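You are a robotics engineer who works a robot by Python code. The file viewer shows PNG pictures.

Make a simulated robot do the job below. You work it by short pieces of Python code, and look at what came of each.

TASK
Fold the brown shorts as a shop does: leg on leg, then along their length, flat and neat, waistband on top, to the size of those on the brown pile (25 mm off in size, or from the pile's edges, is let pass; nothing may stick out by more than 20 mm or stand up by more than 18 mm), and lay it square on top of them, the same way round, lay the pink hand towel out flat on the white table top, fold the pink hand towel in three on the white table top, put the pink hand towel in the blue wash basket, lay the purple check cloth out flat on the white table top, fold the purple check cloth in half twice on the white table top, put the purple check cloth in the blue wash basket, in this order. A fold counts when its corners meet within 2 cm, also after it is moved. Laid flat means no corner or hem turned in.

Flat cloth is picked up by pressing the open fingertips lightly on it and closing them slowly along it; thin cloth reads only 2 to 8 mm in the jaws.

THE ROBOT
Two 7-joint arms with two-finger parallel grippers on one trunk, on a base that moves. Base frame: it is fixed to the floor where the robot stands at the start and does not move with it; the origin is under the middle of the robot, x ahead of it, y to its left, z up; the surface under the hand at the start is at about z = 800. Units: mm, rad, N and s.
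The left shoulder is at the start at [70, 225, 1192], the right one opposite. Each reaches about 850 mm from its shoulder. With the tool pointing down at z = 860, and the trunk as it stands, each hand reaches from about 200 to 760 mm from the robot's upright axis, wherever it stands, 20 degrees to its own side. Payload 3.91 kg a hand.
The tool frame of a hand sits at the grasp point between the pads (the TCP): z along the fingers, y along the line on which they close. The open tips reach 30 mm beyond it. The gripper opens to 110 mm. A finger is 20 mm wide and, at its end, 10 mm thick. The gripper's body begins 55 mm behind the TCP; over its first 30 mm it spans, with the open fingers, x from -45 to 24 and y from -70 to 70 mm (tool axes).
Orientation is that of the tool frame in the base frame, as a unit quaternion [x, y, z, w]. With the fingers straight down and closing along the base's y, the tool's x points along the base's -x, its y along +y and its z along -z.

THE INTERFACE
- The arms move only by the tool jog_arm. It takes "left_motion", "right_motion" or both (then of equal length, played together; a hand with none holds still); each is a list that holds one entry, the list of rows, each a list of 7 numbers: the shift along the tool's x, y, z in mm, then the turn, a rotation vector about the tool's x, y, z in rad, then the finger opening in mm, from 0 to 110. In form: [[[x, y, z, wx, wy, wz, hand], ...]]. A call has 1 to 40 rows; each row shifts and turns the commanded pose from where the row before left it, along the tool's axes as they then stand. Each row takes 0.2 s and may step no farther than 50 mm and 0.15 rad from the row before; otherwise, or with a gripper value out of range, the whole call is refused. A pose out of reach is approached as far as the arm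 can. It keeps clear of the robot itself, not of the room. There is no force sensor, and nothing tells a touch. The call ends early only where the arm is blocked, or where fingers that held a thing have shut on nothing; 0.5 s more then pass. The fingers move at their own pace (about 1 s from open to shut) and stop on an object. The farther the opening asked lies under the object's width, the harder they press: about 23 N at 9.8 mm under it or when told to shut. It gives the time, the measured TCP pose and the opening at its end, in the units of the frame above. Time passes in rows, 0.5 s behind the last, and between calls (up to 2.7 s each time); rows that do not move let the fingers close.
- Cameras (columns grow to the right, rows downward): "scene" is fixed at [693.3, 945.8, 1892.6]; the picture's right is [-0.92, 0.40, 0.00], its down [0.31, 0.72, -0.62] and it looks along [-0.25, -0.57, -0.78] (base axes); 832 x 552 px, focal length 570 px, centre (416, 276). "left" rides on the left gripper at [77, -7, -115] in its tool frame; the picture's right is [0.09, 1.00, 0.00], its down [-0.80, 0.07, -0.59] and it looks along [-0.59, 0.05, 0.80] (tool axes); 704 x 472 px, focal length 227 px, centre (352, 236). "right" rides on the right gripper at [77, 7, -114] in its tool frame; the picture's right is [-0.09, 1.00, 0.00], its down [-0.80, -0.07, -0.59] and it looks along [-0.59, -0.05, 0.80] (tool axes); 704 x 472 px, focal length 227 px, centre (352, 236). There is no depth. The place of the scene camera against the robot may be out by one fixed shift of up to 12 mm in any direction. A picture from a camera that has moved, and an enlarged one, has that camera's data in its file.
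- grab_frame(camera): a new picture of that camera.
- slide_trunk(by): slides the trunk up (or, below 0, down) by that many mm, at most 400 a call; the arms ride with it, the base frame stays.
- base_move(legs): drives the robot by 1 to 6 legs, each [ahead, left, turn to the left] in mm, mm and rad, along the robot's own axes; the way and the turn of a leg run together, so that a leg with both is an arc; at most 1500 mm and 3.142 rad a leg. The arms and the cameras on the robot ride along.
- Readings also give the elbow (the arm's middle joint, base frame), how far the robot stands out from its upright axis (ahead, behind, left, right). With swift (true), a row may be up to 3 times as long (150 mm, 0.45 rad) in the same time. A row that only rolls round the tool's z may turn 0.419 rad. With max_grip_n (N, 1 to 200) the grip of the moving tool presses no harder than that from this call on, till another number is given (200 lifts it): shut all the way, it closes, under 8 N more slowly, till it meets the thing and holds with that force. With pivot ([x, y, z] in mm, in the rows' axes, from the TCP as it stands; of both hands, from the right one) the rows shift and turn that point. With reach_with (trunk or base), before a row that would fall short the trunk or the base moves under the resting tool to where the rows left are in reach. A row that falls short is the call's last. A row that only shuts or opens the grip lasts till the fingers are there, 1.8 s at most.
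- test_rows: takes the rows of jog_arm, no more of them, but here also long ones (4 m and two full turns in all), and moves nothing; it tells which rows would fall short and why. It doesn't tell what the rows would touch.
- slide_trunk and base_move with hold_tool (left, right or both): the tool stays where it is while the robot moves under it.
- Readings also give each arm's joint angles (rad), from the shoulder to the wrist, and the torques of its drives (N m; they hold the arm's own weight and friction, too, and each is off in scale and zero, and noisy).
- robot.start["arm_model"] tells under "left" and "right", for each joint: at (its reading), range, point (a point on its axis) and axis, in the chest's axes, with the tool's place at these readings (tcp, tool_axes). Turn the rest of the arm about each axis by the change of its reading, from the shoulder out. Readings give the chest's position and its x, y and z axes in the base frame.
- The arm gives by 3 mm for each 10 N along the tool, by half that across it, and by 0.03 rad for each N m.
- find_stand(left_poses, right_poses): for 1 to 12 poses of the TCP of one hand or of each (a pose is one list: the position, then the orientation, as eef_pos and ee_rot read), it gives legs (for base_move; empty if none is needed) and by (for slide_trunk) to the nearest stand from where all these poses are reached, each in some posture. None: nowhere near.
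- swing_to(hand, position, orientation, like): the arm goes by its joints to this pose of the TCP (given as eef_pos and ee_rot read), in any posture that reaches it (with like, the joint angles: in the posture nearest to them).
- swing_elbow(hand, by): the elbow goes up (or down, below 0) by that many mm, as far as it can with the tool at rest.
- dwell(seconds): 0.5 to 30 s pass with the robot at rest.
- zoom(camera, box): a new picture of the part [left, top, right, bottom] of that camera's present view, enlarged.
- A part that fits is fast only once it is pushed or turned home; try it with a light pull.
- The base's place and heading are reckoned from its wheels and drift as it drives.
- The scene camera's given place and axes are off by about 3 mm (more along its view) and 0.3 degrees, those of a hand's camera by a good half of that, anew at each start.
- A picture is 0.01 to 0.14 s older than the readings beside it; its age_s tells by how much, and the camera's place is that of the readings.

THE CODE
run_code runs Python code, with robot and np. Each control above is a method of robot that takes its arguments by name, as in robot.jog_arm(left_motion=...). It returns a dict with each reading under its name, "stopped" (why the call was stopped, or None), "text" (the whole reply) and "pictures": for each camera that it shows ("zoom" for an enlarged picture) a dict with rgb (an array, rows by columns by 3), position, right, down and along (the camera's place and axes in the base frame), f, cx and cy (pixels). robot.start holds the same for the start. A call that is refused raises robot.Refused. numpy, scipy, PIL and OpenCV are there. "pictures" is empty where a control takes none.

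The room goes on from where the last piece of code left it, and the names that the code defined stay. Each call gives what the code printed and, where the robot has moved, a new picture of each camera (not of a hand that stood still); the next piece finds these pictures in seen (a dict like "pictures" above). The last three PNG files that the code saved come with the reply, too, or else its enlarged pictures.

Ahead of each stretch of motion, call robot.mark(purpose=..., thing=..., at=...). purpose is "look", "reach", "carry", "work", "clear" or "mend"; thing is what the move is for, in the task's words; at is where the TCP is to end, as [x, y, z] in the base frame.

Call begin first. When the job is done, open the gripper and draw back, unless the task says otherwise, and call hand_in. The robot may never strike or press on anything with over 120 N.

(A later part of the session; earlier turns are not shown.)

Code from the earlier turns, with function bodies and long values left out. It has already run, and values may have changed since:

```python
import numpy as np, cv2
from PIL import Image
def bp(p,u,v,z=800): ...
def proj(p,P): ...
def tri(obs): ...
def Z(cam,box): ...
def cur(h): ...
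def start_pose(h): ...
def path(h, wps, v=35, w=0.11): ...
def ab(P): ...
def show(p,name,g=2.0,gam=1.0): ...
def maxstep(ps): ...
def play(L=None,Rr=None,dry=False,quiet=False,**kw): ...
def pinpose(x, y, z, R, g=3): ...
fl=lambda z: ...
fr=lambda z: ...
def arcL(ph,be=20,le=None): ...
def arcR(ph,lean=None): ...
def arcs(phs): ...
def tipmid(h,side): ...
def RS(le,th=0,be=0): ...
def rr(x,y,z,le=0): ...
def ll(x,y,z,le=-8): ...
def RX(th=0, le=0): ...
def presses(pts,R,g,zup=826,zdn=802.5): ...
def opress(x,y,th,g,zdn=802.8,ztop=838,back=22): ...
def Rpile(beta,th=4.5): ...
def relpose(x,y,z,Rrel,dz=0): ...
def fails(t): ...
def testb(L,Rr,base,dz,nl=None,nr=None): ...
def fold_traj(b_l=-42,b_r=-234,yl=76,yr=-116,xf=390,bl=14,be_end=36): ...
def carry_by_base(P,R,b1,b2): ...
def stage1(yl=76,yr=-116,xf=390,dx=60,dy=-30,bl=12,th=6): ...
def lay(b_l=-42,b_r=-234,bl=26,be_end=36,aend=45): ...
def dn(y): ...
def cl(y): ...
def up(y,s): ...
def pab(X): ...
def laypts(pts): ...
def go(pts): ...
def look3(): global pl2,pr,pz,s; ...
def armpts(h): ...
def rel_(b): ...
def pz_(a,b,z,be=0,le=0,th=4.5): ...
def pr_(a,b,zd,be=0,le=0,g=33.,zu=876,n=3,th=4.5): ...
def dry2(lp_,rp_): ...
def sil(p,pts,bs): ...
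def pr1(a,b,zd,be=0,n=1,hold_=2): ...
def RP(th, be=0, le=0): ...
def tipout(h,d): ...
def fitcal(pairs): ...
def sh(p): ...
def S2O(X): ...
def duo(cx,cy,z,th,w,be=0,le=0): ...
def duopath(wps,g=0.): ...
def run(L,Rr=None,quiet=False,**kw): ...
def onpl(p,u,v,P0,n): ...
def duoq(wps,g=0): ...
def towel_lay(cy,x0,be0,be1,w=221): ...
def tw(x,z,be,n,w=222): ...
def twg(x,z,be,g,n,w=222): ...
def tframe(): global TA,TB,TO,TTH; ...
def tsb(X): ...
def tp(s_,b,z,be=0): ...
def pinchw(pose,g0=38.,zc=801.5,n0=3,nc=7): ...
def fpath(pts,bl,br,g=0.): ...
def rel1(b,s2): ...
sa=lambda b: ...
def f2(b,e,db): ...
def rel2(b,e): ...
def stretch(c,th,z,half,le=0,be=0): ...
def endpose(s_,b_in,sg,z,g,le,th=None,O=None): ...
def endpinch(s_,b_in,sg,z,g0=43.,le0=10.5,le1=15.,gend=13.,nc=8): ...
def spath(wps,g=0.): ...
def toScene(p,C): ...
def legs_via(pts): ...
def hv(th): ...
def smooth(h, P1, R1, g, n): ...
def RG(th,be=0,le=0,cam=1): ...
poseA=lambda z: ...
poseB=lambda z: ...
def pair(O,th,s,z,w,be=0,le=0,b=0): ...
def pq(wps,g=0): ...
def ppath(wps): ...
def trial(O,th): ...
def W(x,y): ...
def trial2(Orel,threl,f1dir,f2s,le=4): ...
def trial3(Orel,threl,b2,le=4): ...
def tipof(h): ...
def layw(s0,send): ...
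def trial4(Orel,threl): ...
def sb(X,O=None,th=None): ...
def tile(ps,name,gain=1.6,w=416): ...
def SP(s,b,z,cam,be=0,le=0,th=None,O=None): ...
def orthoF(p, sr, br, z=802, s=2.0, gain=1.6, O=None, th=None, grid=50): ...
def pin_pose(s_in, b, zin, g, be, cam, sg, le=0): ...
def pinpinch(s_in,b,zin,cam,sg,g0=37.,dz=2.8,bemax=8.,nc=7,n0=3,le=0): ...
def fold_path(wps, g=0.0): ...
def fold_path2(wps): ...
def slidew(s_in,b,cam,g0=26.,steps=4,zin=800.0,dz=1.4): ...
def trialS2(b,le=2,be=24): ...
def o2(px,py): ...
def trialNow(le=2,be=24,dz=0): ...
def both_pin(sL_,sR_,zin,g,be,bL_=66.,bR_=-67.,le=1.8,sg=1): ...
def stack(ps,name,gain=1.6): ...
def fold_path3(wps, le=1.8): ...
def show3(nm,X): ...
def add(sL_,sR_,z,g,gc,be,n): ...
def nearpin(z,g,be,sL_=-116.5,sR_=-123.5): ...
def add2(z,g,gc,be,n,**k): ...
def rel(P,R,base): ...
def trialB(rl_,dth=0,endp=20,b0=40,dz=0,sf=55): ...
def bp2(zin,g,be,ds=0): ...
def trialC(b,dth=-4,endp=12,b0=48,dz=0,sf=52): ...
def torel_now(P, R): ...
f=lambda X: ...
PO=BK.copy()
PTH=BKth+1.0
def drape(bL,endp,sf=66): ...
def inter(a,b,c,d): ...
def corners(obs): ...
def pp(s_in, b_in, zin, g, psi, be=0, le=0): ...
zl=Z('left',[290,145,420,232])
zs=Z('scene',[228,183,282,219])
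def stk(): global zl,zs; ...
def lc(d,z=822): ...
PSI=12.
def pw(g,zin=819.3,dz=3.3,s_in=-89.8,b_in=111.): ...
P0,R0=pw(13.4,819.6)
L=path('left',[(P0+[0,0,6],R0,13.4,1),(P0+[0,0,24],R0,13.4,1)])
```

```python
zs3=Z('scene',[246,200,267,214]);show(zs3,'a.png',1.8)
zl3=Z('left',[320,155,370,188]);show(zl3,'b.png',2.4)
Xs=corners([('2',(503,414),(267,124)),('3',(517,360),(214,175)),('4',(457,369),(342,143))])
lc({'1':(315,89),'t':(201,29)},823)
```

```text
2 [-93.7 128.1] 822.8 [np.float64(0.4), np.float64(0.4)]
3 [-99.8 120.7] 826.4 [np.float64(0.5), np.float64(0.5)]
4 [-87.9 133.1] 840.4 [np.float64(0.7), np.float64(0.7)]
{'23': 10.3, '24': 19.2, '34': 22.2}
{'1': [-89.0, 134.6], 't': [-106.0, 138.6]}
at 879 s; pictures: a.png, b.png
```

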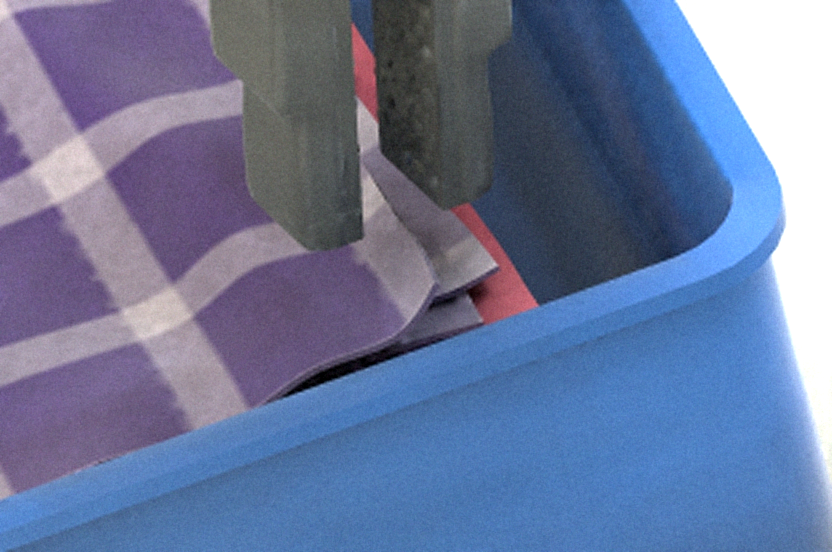

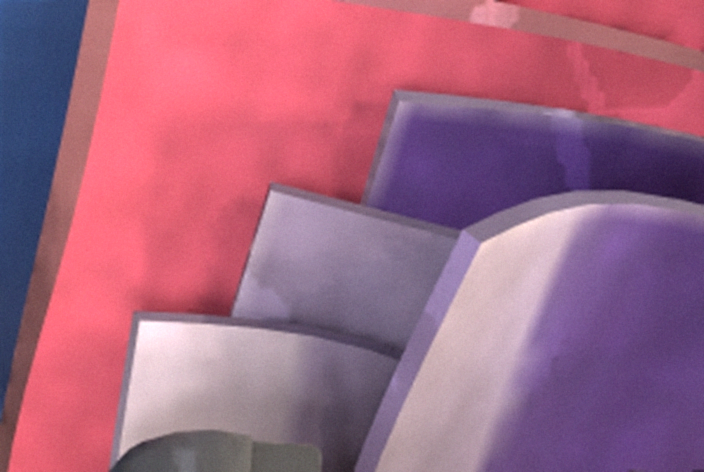

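```python
for nm,us,ul in [('2',(483,322),(272,186)),('3',(499,266),(135,314)),('4',(435,284),(470,236))]:
    X,e=tri([(sh(zs3),*us),(zl3,*ul)]);print(nm,sb(X).round(1),X[2].round(1),e)
G=44.
L=path('left',[(*pp(-90.5,110,843,22,10,12,1),30,1),(*pp(-90.5,110,842,36,8,12,1),G,1),(*pp(-90.8,110,839,G,6,12,1),G,1),(*pp(-90.8,110,830,G,6,12,1),G,1),(*pp(-90.8,110,822,G,6,12,1),G,1),(*pp(-90.8,110,819,G,6,12,1),G,1),
               (*pp(-90.3,113.5,819,G,6,12,1),G,1),(*pp(-89.8,117,819,G,6,12,1),G,1)])
print(maxstep(L))
robot.mark(purpose='mend',thing='purple check cloth',at=[float(v) for v in L[-1][0]])
r=run(L,None)
zl=Z('left',[275,145,405,232]);show(zl,'a.png',2.2)
zs=Z('scene',[228,183,282,219]);show(zs,'b.png',1.8)
```

```text
2 [-93.8 128.2] 823.3 [np.float64(0.4), np.float64(0.4)]
3 [-100.   121.1] 827.1 [np.float64(0.5), np.float64(0.5)]
4 [-87.5 132.7] 838.8 [np.float64(0.4), np.float64(0.4)]
(np.float64(0.035), np.float64(9.0))
Traceback (most recent call last):
  File "code458", line 8, in <module>
    r=run(L,None)
  File "code277", line 13, in run
    return play(L,Rr,quiet=quiet,**kw)
  File "code99", line 6, in play
    r=_play0(L,Rr,dry=dry,quiet=quiet,**kw)
  File "code17", line 21, in play
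    r=robot.jog_arm(**args,**kw);upd(r,quiet)
Refused: row 1 steps farther than a row can; nothing moved
at 879 s; pictures: scene
```

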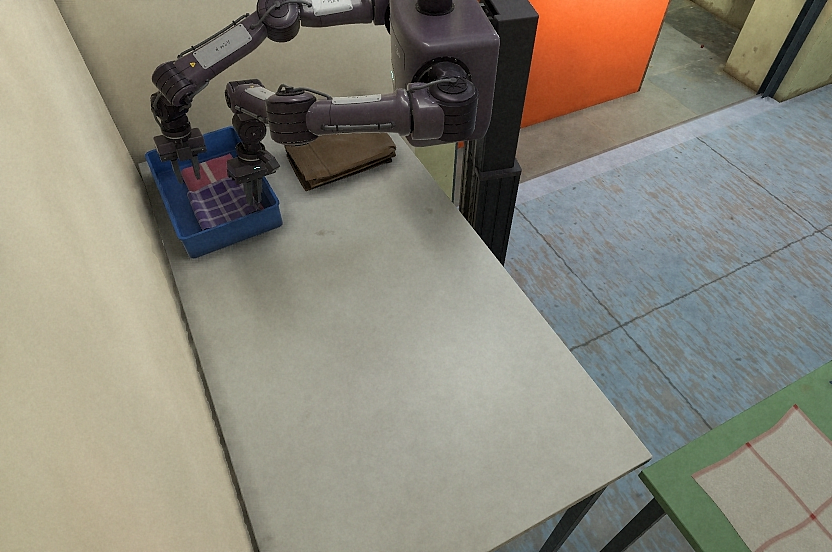

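```python
import types
names=set()
for k,f in list(globals().items()):
    if isinstance(f,types.FunctionType):
        for n in('R0','P0','G','Xs','PSI','z_','ep','bL','bR','BL','BR','a','b','z','o','C','f','w','L','Rr','X','e','r','pts','P','sl','s','d','uv'):
            if n in f.__code__.co_names: names.add((k,n))
print(sorted(names))
```

```text
[('RLh', 'R0'), ('RRh', 'R0'), ('Rlean', 'R0'), ('Rpile', 'R0'), ('Rpitch', 'R0'), ('Rside', 'R0'), ('bp2', 'BL'), ('bp2', 'BR'), ('f', 'C'), ('look3', 's'), ('pw', 'PSI'), ('stageA', 'sl')]
at 879 s; pictures: none, as the robot has not moved
```

```python
Rold=R0.copy();R0=np.diag([-1.,1,-1])
print(np.abs(pw(13.4,819.6)[1]-Rold).max(),np.abs(cur('left')[1]-Rold).max())
L=path('left',[(*pp(-90.5,110,843,22,10,12,1),30,1),(*pp(-90.5,110,842,36,8,12,1),G,1),(*pp(-90.8,110,839,G,6,12,1),G,1),(*pp(-90.8,110,830,G,6,12,1),G,1),(*pp(-90.8,110,822,G,6,12,1),G,1),(*pp(-90.8,110,819,G,6,12,1),G,1),
               (*pp(-90.3,113.5,819,G,6,12,1),G,1),(*pp(-89.8,117,819,G,6,12,1),G,1)])
print(maxstep([start_pose('left')]+L),play(L,None,dry=True))
print([ (sb(p[0]+p[1][:,2]*30).round(1).tolist(),round((p[0]+p[1][:,2]*30)[2],1)) for p in L])
```

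```text
0.0 0.004101287154728767
(np.float64(0.035), np.float64(9.0)) every row is in reach
[([-79.9, 111.8], np.float64(845.3)), ([-73.1, 112.4], np.float64(845.7)), ([-69.4, 112.2], np.float64(843.6)), ([-69.4, 112.2], np.float64(834.6)), ([-69.4, 112.2], np.float64(826.6)), ([-69.4, 112.2], np.float64(823.6)), ([-68.9, 115.7], np.float64(823.6)), ([-68.4, 119.2], np.float64(823.6))]
at 879 s; pictures: scene
```

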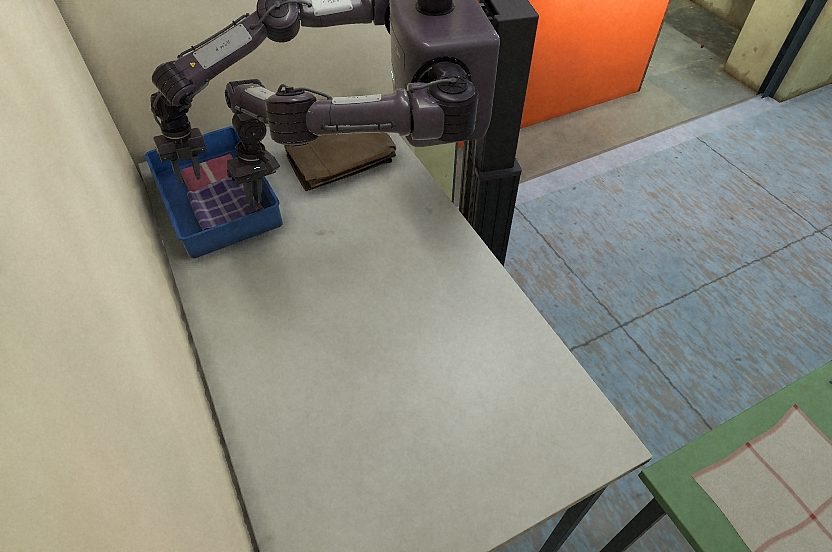

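```python
robot.mark(purpose='mend',thing='purple check cloth',at=[float(v) for v in L[-1][0]])
r=run(L,None)
zl=Z('left',[275,145,405,232]);show(zl,'a.png',2.2)
zs=Z('scene',[228,183,282,219]);show(zs,'b.png',1.8)
```

```text
t 880.6 stopped: None base [134.4 -98.8 -14.8] chest z 1238.6
  left tip [ 649.6 -250.3  824.5] g 44.3 elb [539.0, -6.0, 1232.0] q [1.578, -0.049, -2.039, 1.201, -1.175, -0.038, 1.703]
  right tip [ 765.7 -377.   880.6] g 33.5 elb [439.0, -395.0, 1240.0] q [1.614, 0.002, -2.22, 0.579, -1.08, 0.545, 0.424]
    left err [-0.5 -0.1  0.9] [-0.1 -0.1  0.2]
at 881 s; pictures: scene, left, a.png, b.png
```

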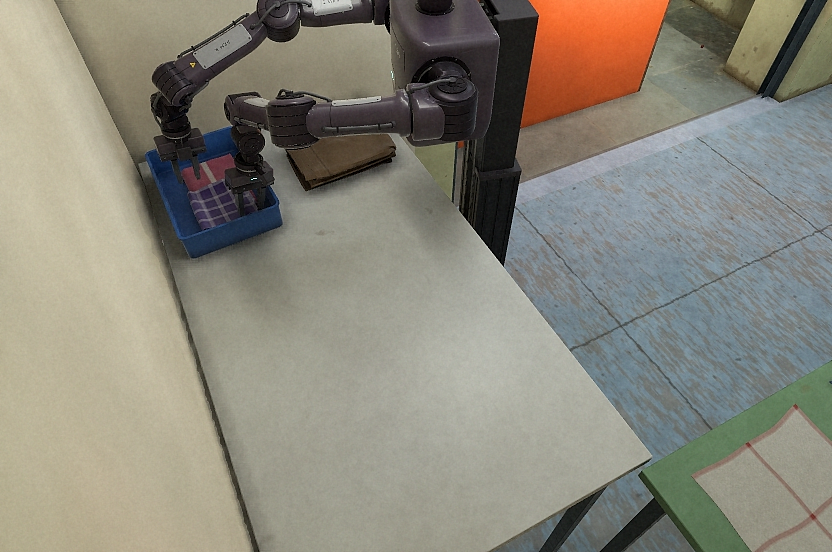

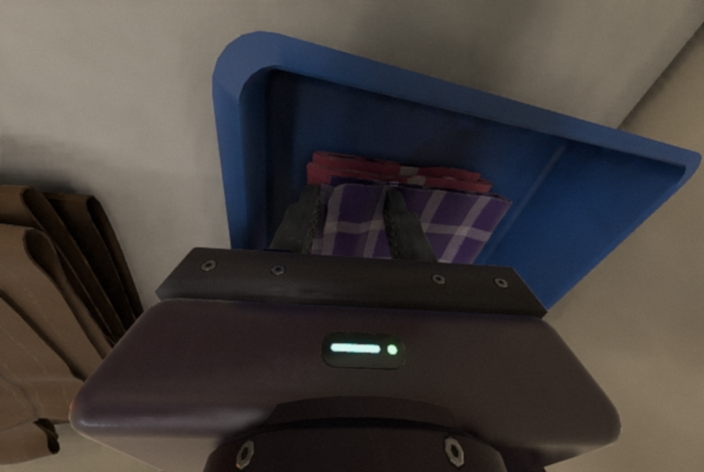

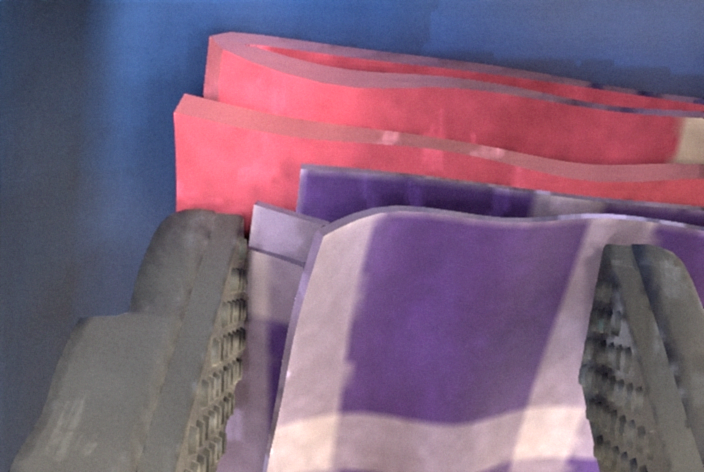

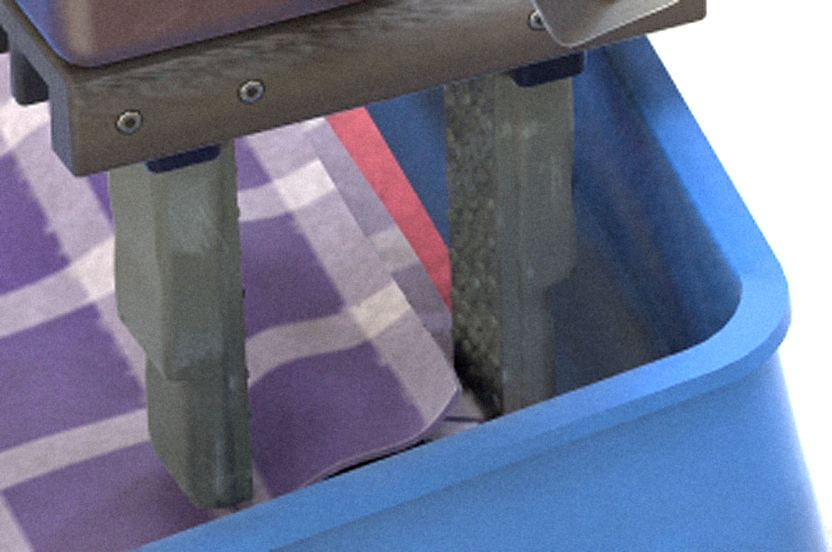

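```python
for z_ in (817,820): lc({'1':(302,167),'2':(254,204),'3edge':(252,249),'t':(176,112),'tl':(211,36)},z_)
Xs=corners([('4',(461,385),(320,233))])
print(sb(bp(zl,245,217,819.5)))
```

```text
{'1': [-86.4, 134.6], '2': [-91.9, 129.0], '3edge': [-91.4, 122.8], 't': [-102.6, 139.7], 'tl': [-99.3, 149.2]}
{'1': [-87.0, 135.7], '2': [-92.3, 130.3], '3edge': [-91.9, 124.2], 't': [-102.8, 140.7], 'tl': [-99.6, 150.0]}
4 [-87.2 135.1] 838.9 [np.float64(0.3), np.float64(0.3)]
{}
[-93.2  128.21]
at 881 s; pictures: none, as the robot has not moved
```

```python
L=path('left',[(*pp(-89.8,117,828,G,6,12,1),G,1),(*pp(-89.8,117,844,G,6,11,1),36,1),(*pp(-80,122,848,28,5,8,0),20,1),(*pp(-70,125,845,16,4,5,0),13.5,1),(*pp(-69,125,838,13.5,4,4,0),13.5,1),
               (*pp(-75,125,833,13.5,4,4,0),13.5,1),(*pp(-81,125,828.5,13.5,4,4,0),13.5,1),(*pp(-84,125,824,13.5,4,4,0),13.5,1),(*pp(-84.5,125,819,13.5,4,4,0),13.5,1),(*pp(-84.5,125,818.3,13.5,4,4,0),13.5,3)])
print(maxstep([start_pose('left')]+L))
robot.mark(purpose='mend',thing='purple check cloth',at=[float(v) for v in L[-1][0]])
r=run(L,None);stk()
```

```text
(np.float64(0.058), np.float64(15.7))
t 883.0 stopped: None base [134.4 -98.8 -14.8] chest z 1238.6
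  left tip [ 640.1 -244.3  820.6] g 13.7 elb [544.0, 10.0, 1225.0] q [1.553, 0.009, -1.998, 1.182, -1.166, 0.068, 1.587]
  right tip [ 765.8 -376.8  880.6] g 33.5 elb [439.0, -395.0, 1239.0] q [1.613, 0.002, -2.22, 0.579, -1.08, 0.546, 0.424]
    left err [-0.2  0.1  1.8] [ 0.2  0.  -0.1]
at 883 s; pictures: scene, left, a.png, b.png
```

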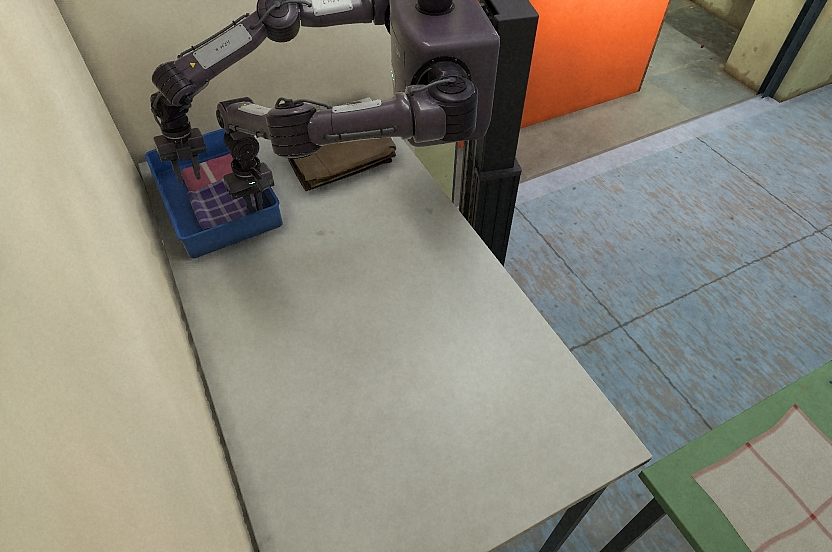

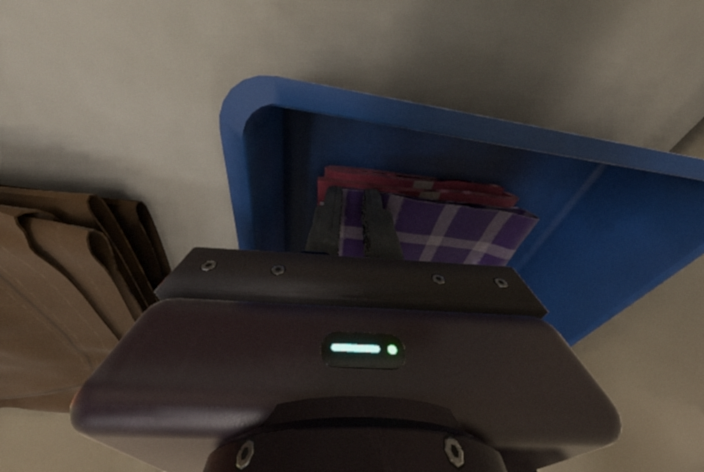

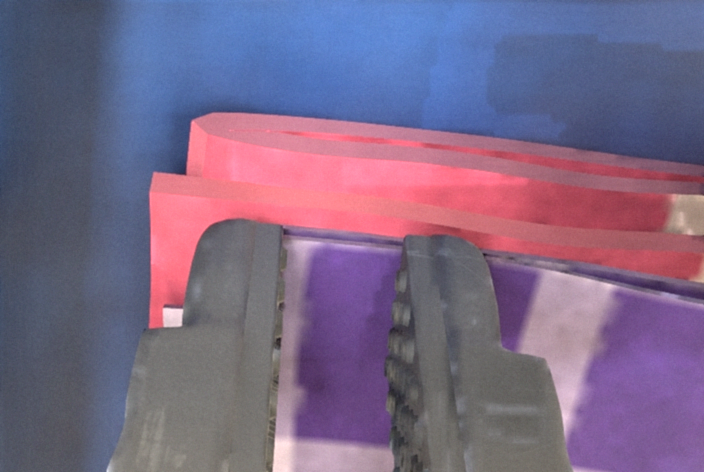

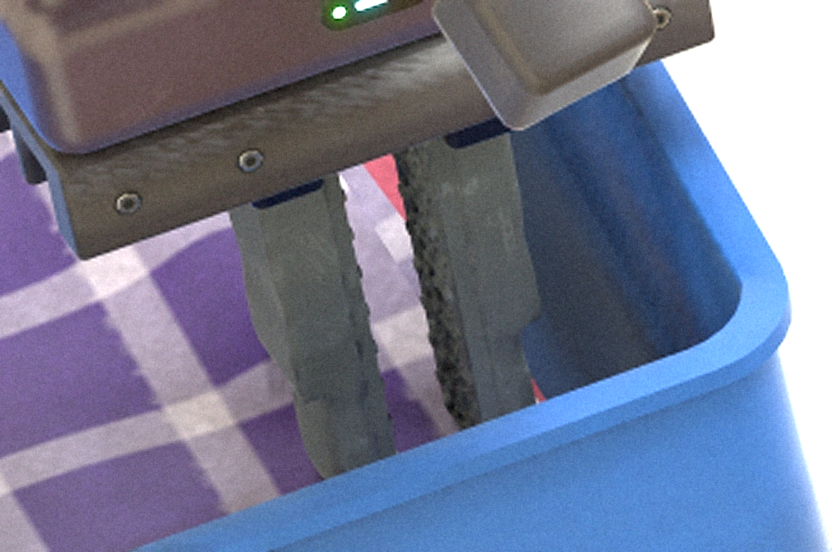

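```python
L=path('left',[(*pp(-84.5,125,826,13.5,4,4,0),13.5,1),(*pp(-84.5,124,850,13.5,4,4,0),13.5,1),(*pp(-75,118,872,13.5,3,4,0),13.5,1)])
robot.mark(purpose='clear',thing='purple check cloth',at=[float(v) for v in L[-1][0]])
r=run(L,None)
zs=Z('scene',[246,200,267,214]);show(zs,'a.png',1.8)
c=proj(r['pictures'].get('left',robot.grab_frame(camera='left')['pictures']['left']),np.r_[PO+-92*hv(PTH)+128*hv(PTH+90),826])
zl=Z('left',[int(c[0]-27),int(c[1]-18),int(c[0]+27),int(c[1]+18)]);show(zl,'b.png',2.4)
```

```text
t 884.1 stopped: None base [134.4 -98.8 -14.8] chest z 1232.7
  left tip [ 649.8 -250.3  872.1] g 13.7 elb [544.0, 12.0, 1256.0] q [1.676, 0.014, -1.972, 1.215, -1.225, 0.159, 1.585]
  right tip [ 765.3 -376.7  878.9] g 33.5 elb [439.0, -396.0, 1237.0] q [1.623, 0.007, -2.215, 0.59, -1.087, 0.545, 0.424]
    left err [-0.4  0.7 -0.4] [ 0.  0. -0.]
at 884 s; pictures: scene, left, a.png, b.png
```

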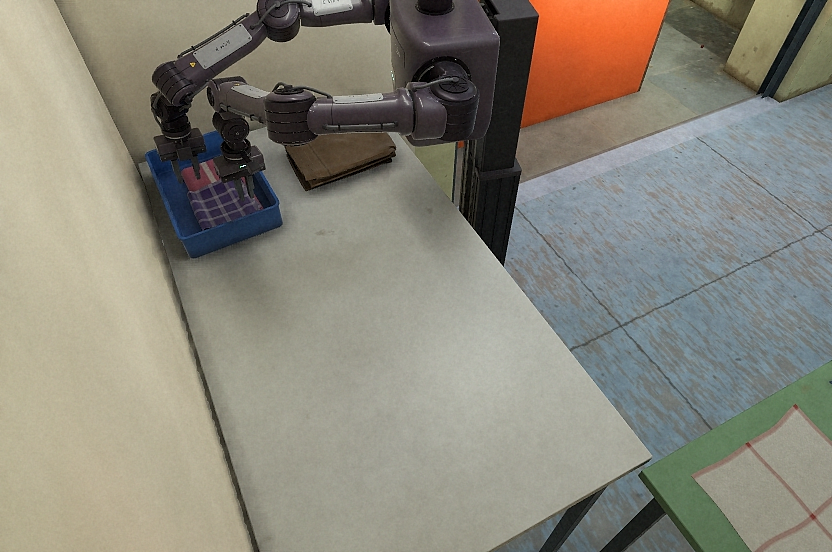

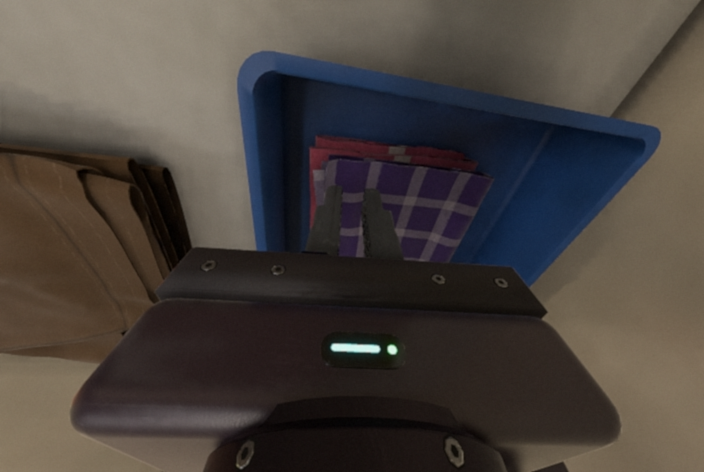

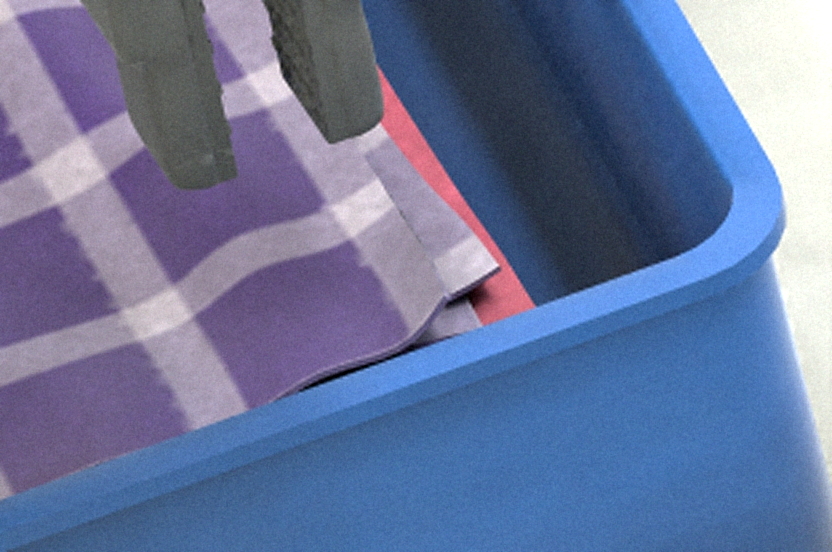

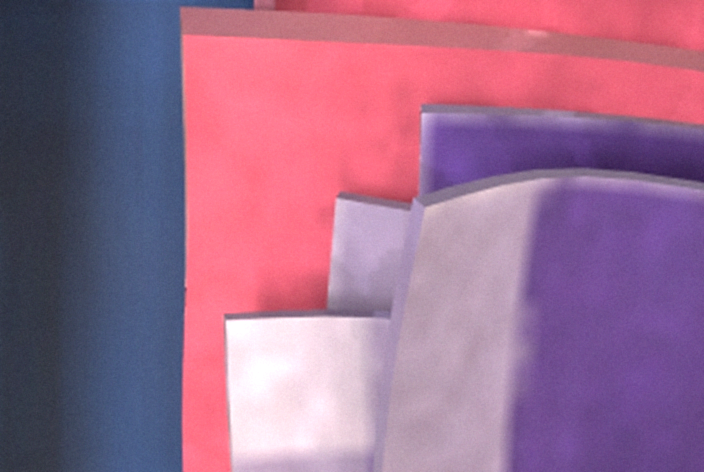

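```python
Xs=corners([('2',(484,328),(338,196)),('3',(499,267),(225,316)),('4',(446,294),(416,203))])
z2=Xs['2'][2]
X1=bp(zl,422,108,z2-1.5);print('1',sb(X1).round(1),X1[2].round(1),{k:round(float(np.linalg.norm(X1-v)),1) for k,v in Xs.items()})
print('horizontal',{k:round(float(np.linalg.norm((Xs['3']-v)[:2])),1) for k,v in {**Xs,'1':X1}.items()})
```

```text
2 [-93.3 130.6] 824.4 [np.float64(0.3), np.float64(0.3)]
3 [-99.7 123.8] 829.6 [np.float64(0.5), np.float64(0.5)]
4 [-88.3 135.6] 838.9 [np.float64(0.4), np.float64(0.4)]
{'23': 10.7, '24': 16.1, '34': 18.8}
1 [-88.6 136.4] 822.9 {'2': 7.6, '3': 18.1, '4': 16.0}
horizontal {'2': 9.4, '3': 0.0, '4': 16.4, '1': 16.8}
at 884 s; pictures: none, as the robot has not moved
```

```python
pl=robot.grab_frame(camera='left')['pictures']['left'];pr=robot.grab_frame(camera='right')['pictures']['right']
zl=Z('left',[290,115,510,262]);zr=Z('right',[310,100,550,261])
stack([zl,zr],'a.png',2.2)
im=np.hstack([orthoF(zl,(-130,90),(40,170),z=823,s=3,gain=2.4),orthoF(pr,(-130,90),(-170,70),z=821,s=3,gain=2.4)]);Image.fromarray(im).save('b.png')
zs=Z('scene',[160,135,290,245]);show(zs,'c.png',1.6)
```

```text
at 884 s; pictures: a.png, b.png, c.png
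```

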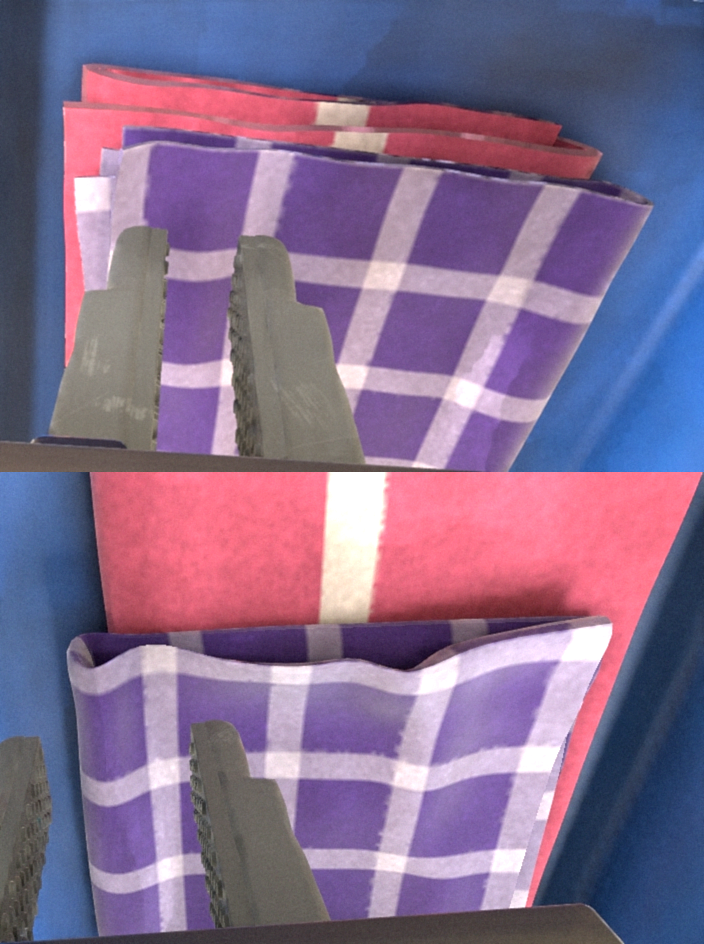

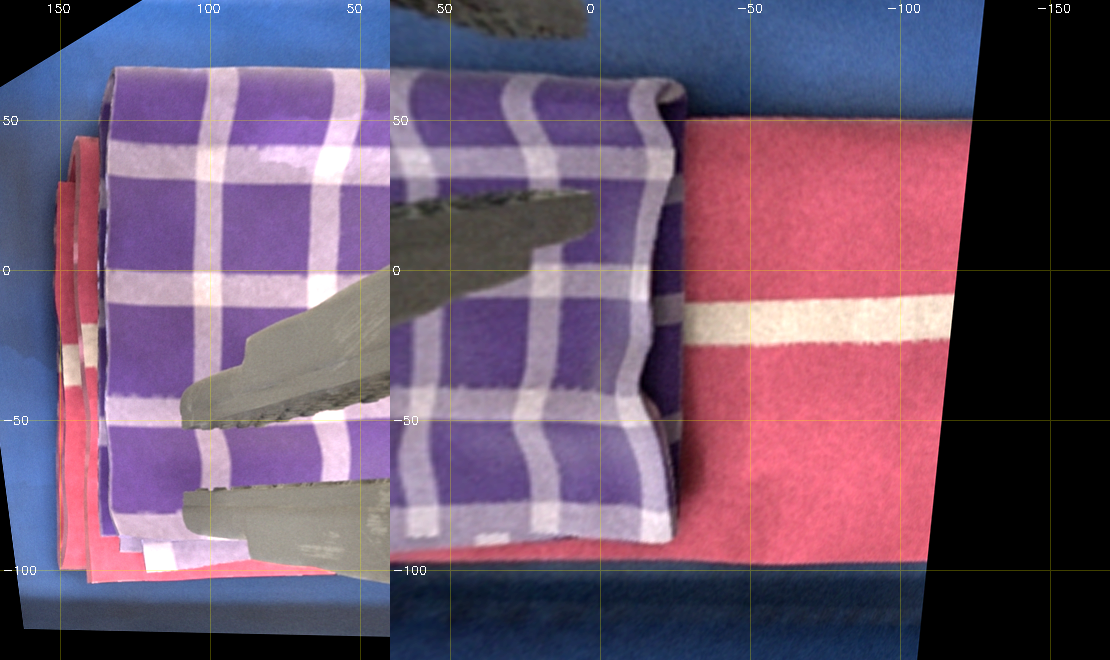

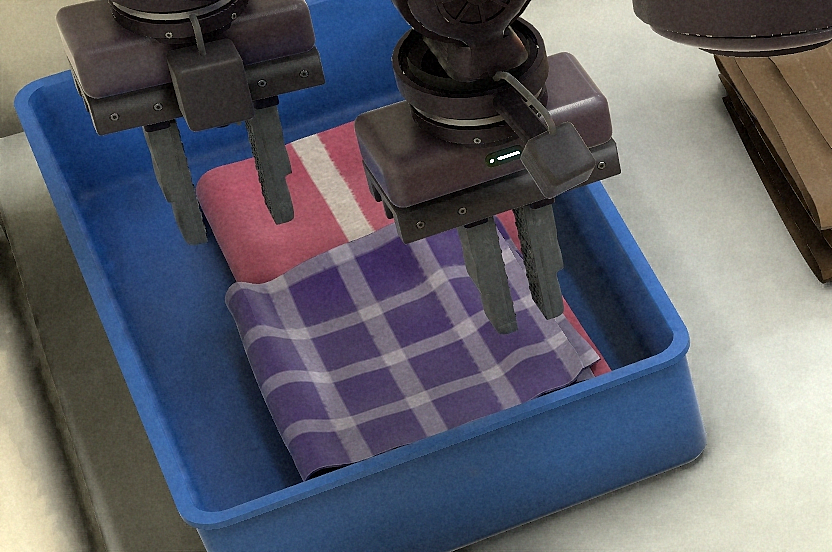

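```python
G=84.
L=path('left',[(*pp(-82,114,862,40,3,4.5,0),62,1),(*pp(-86,112,852,62,3,5,0),G,1),(*pp(-87.7,112,845,G,3,5,0),G,1),(*pp(-87.9,112,842,G,3,5,0),G,1),(*pp(-87.9,112,834,G,3,5,0),G,3)])
Rr=path('right',[(*SP(-45,-50,850,-1,1,0),34,4),(*SP(-56,-54,826,-1,0,0),34,1),(*SP(-57,-54,817,-1,0,0),34,1),(*SP(-57,-54,813.5,-1,0,0),34,1)])
print(maxstep([start_pose('left')]+L),maxstep([start_pose('right')]+Rr),play(L,Rr,dry=True))
robot.mark(purpose='mend',thing='purple check cloth',at=[float(v) for v in L[-1][0]])
r=run(L,Rr)
zl=Z('left',[240,140,370,227]);show(zl,'a.png',2.2)
zs=Z('scene',[228,183,282,219]);show(zs,'b.png',1.8)
```

```text
(np.float64(0.009), np.float64(11.2)) (np.float64(0.023), np.float64(26.5)) every row is in reach
t 885.7 stopped: None base [134.4 -98.8 -14.8] chest z 1233.1
  left tip [ 672.  -253.3  838.1] g 83.9 elb [540.0, -4.0, 1234.0] q [1.602, -0.044, -2.028, 1.059, -1.171, 0.155, 1.511]
  right tip [ 669.3 -422.3  815.4] g 33.5 elb [407.0, -482.0, 1230.0] q [1.597, 0.316, -2.129, 1.042, -1.093, 0.281, 0.478]
    left err [-0.5  0.6  0.5] [-0.  0. -0.]
    right err [-2.   0.2  1.9] [-0.2 -0.   0. ]
at 886 s; pictures: scene, right, left, a.png, b.png
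```

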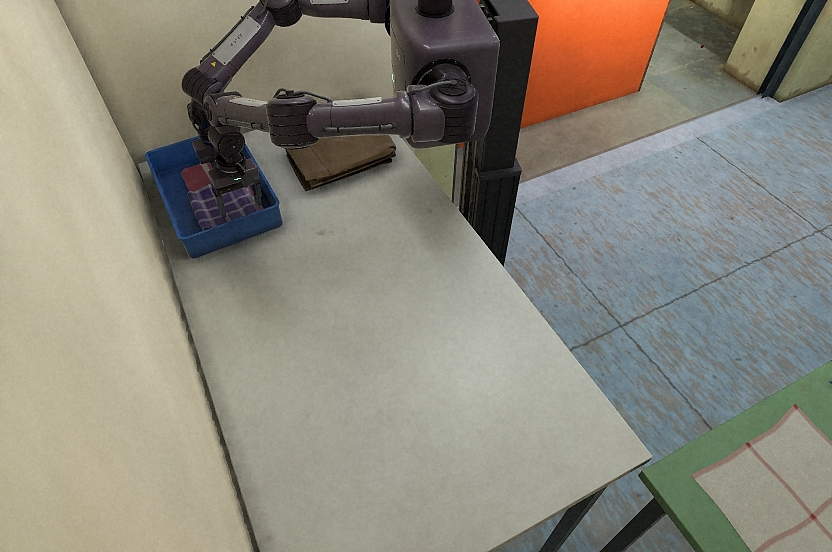

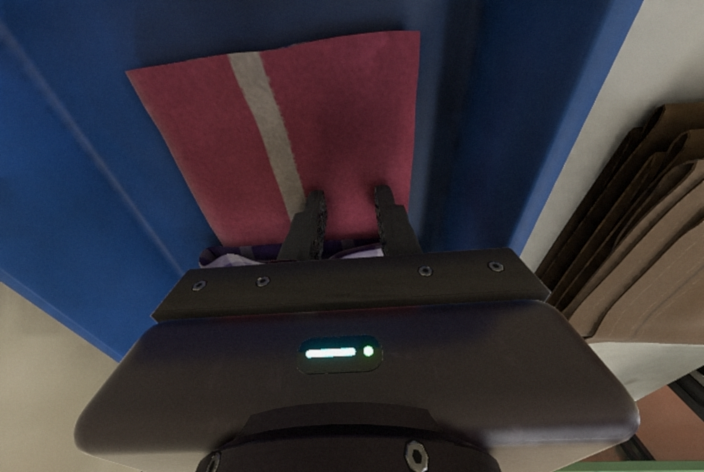

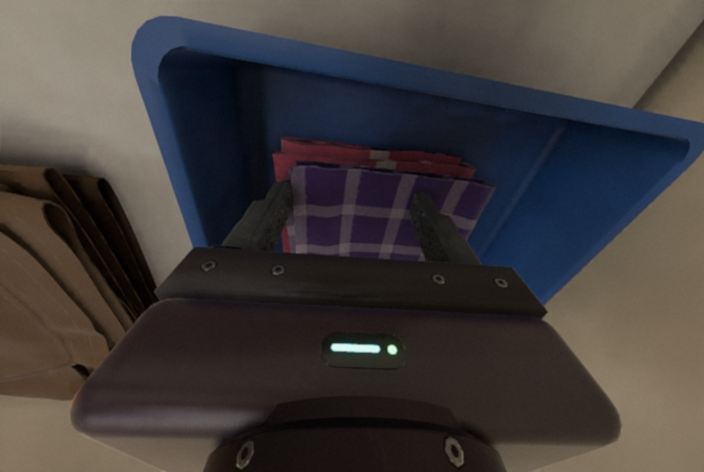

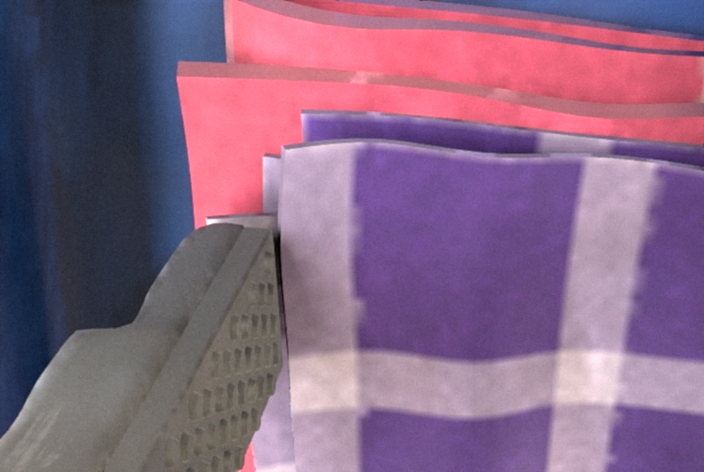

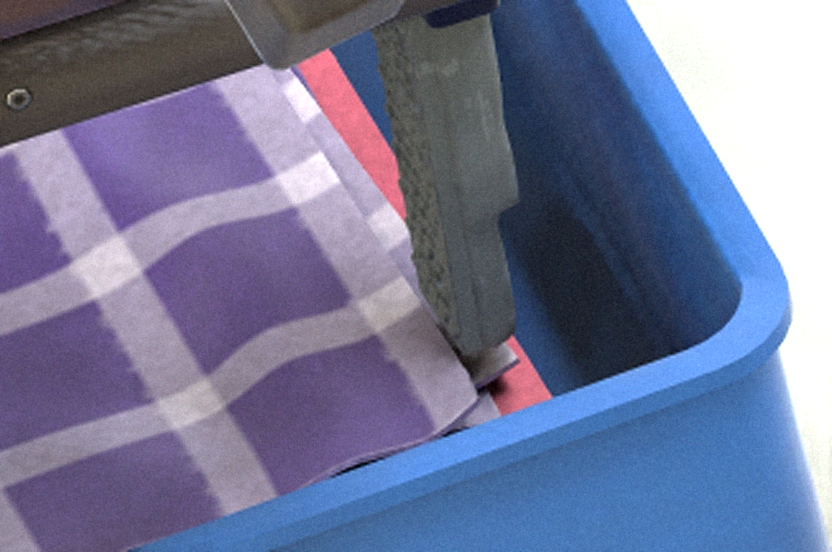

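```python
L=path('left',[(*pp(-90.8,112,835,G,3,5,0),G,1),(*pp(-90.8,112,828,G,3,5,0),G,1),(*pp(-89.4,112,822,G,3,5,0),G,1),(*pp(-88.8,112,817,G,3,5,0),G,1)])
r=run(L,None)
zl=Z('left',[245,150,345,217]);show(zl,'a.png',2.2)
zs=Z('scene',[228,183,282,219]);show(zs,'b.png',1.8)
```

```text
t 886.8 stopped: None base [134.4 -98.8 -14.8] chest z 1233.1
  left tip [ 671.6 -254.1  821.5] g 83.9 elb [538.0, -8.0, 1223.0] q [1.567, -0.058, -2.042, 1.026, -1.148, 0.145, 1.499]
  right tip [ 669.2 -422.2  815.3] g 33.5 elb [407.0, -482.0, 1230.0] q [1.597, 0.316, -2.129, 1.044, -1.093, 0.281, 0.478]
    left err [-0.  -0.2  0.9] [-0.  0. -0.]
at 887 s; pictures: scene, left, a.png, b.png
```

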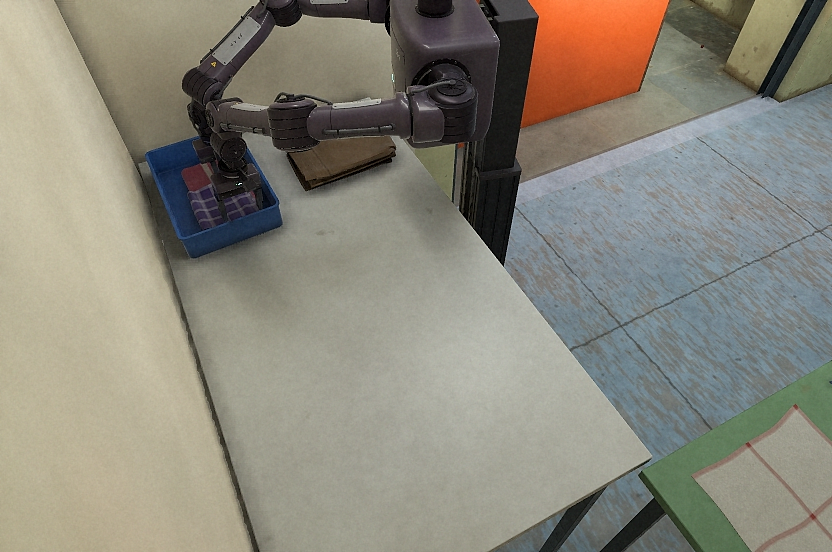

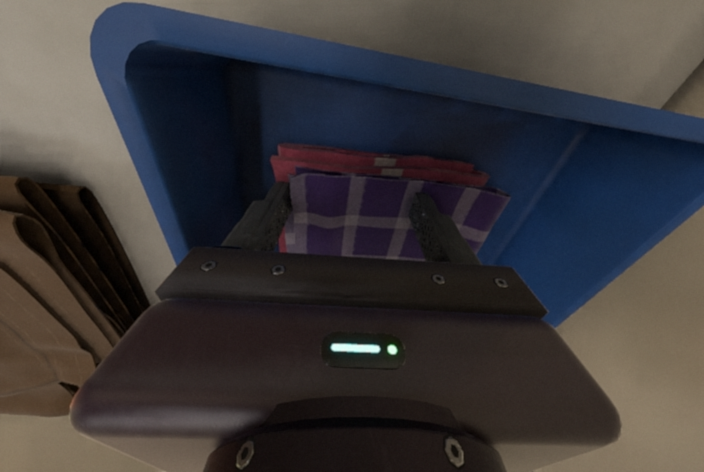

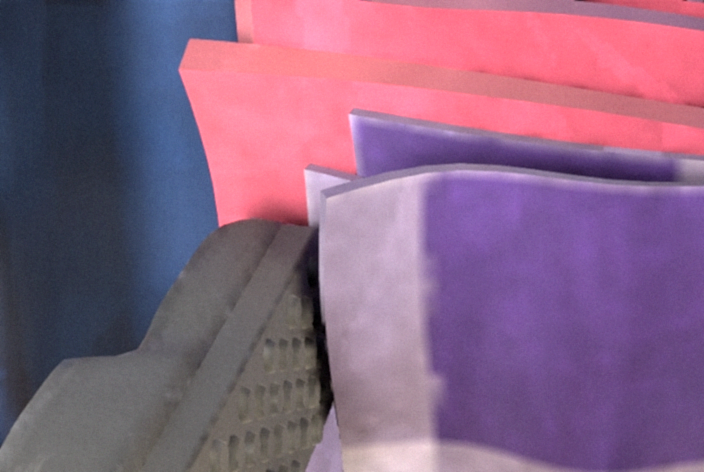

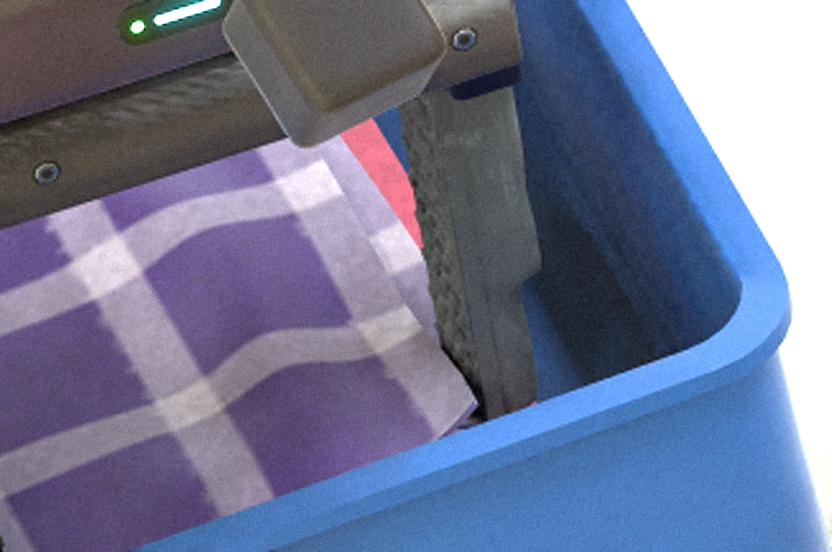

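```python
L=path('left',[(*pp(-89.0,112,816.3,G,3,5,0),G,1),(*pp(-89.2,115.5,816.3,G,3,5,0),G,1),(*pp(-89.3,119,816.3,G,3,5,0),G,1),(*pp(-89.3,119,816.3,G,3,5,0),G,1),(*pp(-89.8,119,823,G,3,5,0),G,1),(*pp(-91.5,119,834,G,3,5,0),G,1),(*pp(-90,116,858,G,3,4,0),G,1)])
r=run(L,None)
zs=Z('scene',[246,200,267,214]);show(zs,'a.png',1.8)
pl=robot.grab_frame(camera='left')['pictures']['left']
c=proj(pl,np.r_[PO+-92*hv(PTH)+130*hv(PTH+90),826])
zl=Z('left',[int(c[0]-27),int(c[1]-18),int(c[0]+27),int(c[1]+18)]);show(zl,'b.png',2.4)
```

```text
t 888.8 stopped: None base [134.4 -98.8 -14.8] chest z 1233.0
  left tip [ 670.  -250.3  861.1] g 83.9 elb [543.0, 5.0, 1245.0] q [1.637, -0.01, -1.984, 1.105, -1.216, 0.164, 1.51]
  right tip [ 669.2 -422.1  815.1] g 33.5 elb [407.0, -482.0, 1230.0] q [1.597, 0.316, -2.129, 1.044, -1.093, 0.281, 0.478]
    left err [-0.4 -0.2  0.1] [-0.  -0.2 -0. ]
at 889 s; pictures: scene, left, a.png, b.png
```

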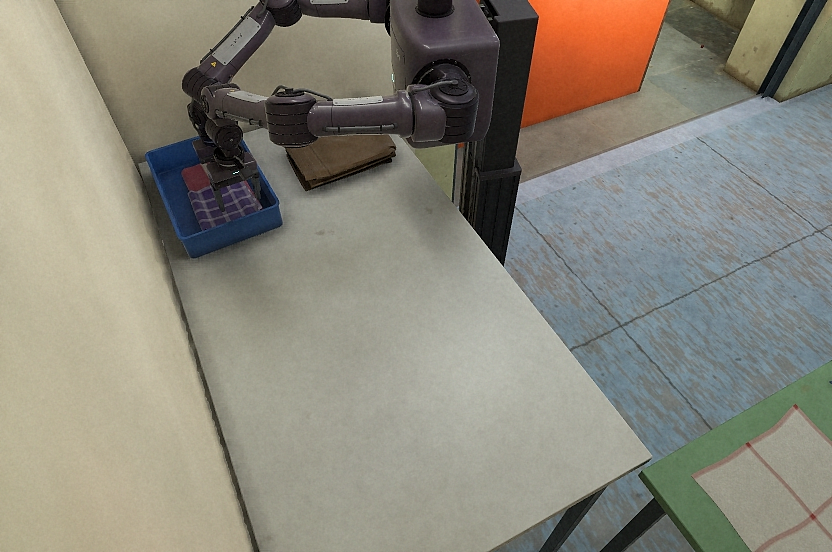

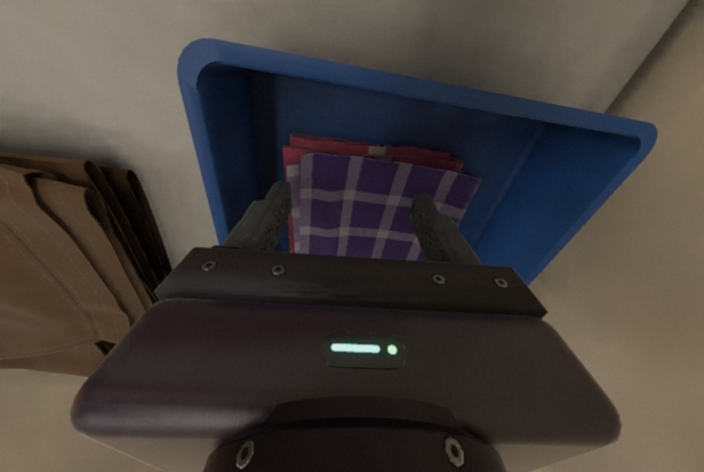

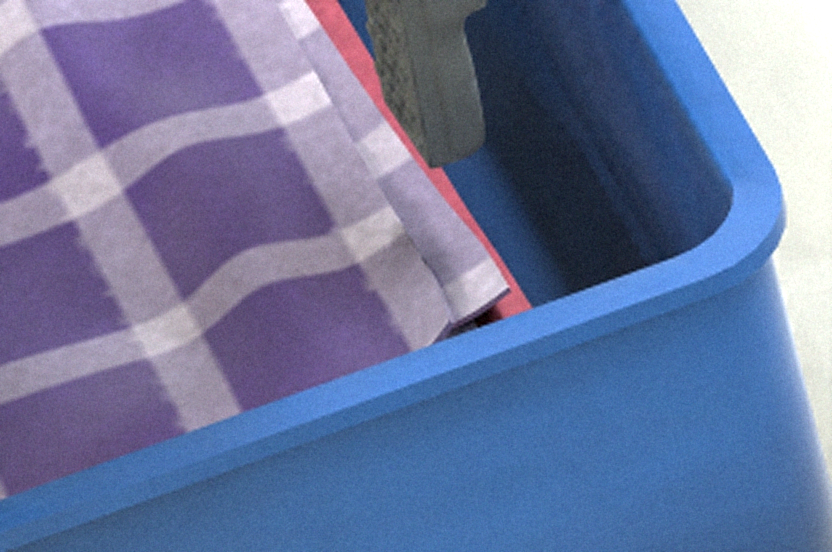

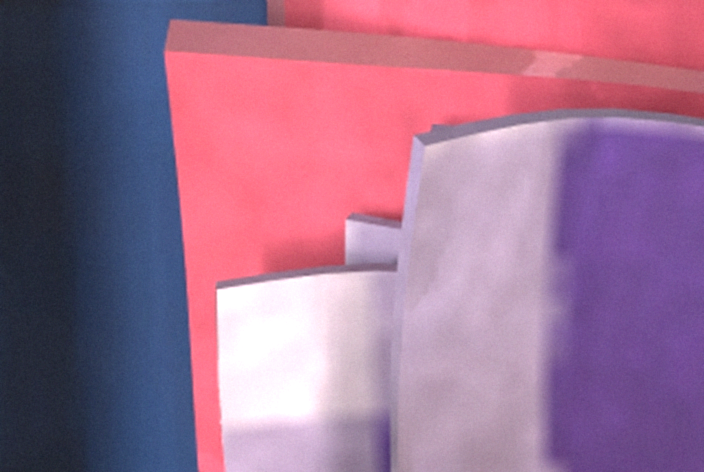

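```python
Xs=corners([('3',(510,289),(217,286)),('4',(451,321),(419,140))])
Xs['1']=bp(zl,432,128,822.9);Xs['2']=bp(zl,348,217,824.4)
for k in '12':print(k,sb(Xs[k]).round(1))
ks='1234';print({a+b:round(float(np.linalg.norm(Xs[a]-Xs[b])),1) for i,a in enumerate(ks) for b in ks[i+1:]})
print('towel',sb(bp(zl,166,50,824)))
```

```text
3 [-99.6 127.4] 827.7 [np.float64(0.3), np.float64(0.3)]
4 [-87.  140.7] 837.8 [np.float64(0.3), np.float64(0.3)]
{'34': 21.0}
1 [-87.9 136.7]
2 [-92.7 131.3]
{'12': 7.4, '13': 15.7, '14': 15.5, '23': 8.6, '24': 17.3, '34': 21.0}
towel [-103.07  139.72]
at 889 s; pictures: none, as the robot has not moved
```

```python
Rr=path('right',[(*SP(-58,-54,830,-1,0,0),34,1),(*SP(-60,-45,850,-1,0,2),24,1),(*SP(-63,-22,855,-1,0,4),14,1),(*SP(-63,-7,850,-1,0,4),14,1),(*SP(-63,-7,846,-1,0,4),14,1)])
L=path('left',[(*pp(-91.5,116.5,845,G,3,7,-1),G,1),(*pp(-91.8,117,834,G,3,8,-2),G,1),(*pp(-91.5,117,826,G,3,8,-2),G,1),(*pp(-91,117,820,G,3,8,-2),G,1),(*pp(-91,117,816,G,3,8,-2),G,1)])
print(maxstep([start_pose('left')]+L),maxstep([start_pose('right')]+Rr),play(L,Rr,dry=True))
robot.mark(purpose='mend',thing='purple check cloth',at=[float(v) for v in Rr[-1][0]])
r=run(L,Rr)
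zl=Z('left',[245,145,345,212]);zr=Z('right',[280,130,450,244]);stack([zl,zr],'a.png',2.2)
zs=Z('scene',[205,160,285,219]);show(zs,'b.png',1.8)
```

```text
(np.float64(0.055), np.float64(11.5)) (np.float64(0.035), np.float64(22.7)) every row is in reach
t 890.9 stopped: None base [134.4 -98.8 -14.8] chest z 1232.1
  left tip [ 668.6 -248.9  822.4] g 83.9 elb [545.0, 11.0, 1229.0] q [1.59, 0.01, -2.039, 1.171, -1.105, 0.049, 1.571]
  right tip [ 663.7 -375.1  846.8] g 13.7 elb [404.0, -486.0, 1247.0] q [1.656, 0.332, -2.073, 1.164, -1.117, 0.312, 0.564]
    left err [-0.3  0.   0.6] [-0.1 -0.  -0. ]
    right err [1.  0.7 0.8] [0.1 0.  0.2]
at 891 s; pictures: scene, right, left, a.png, b.png
```

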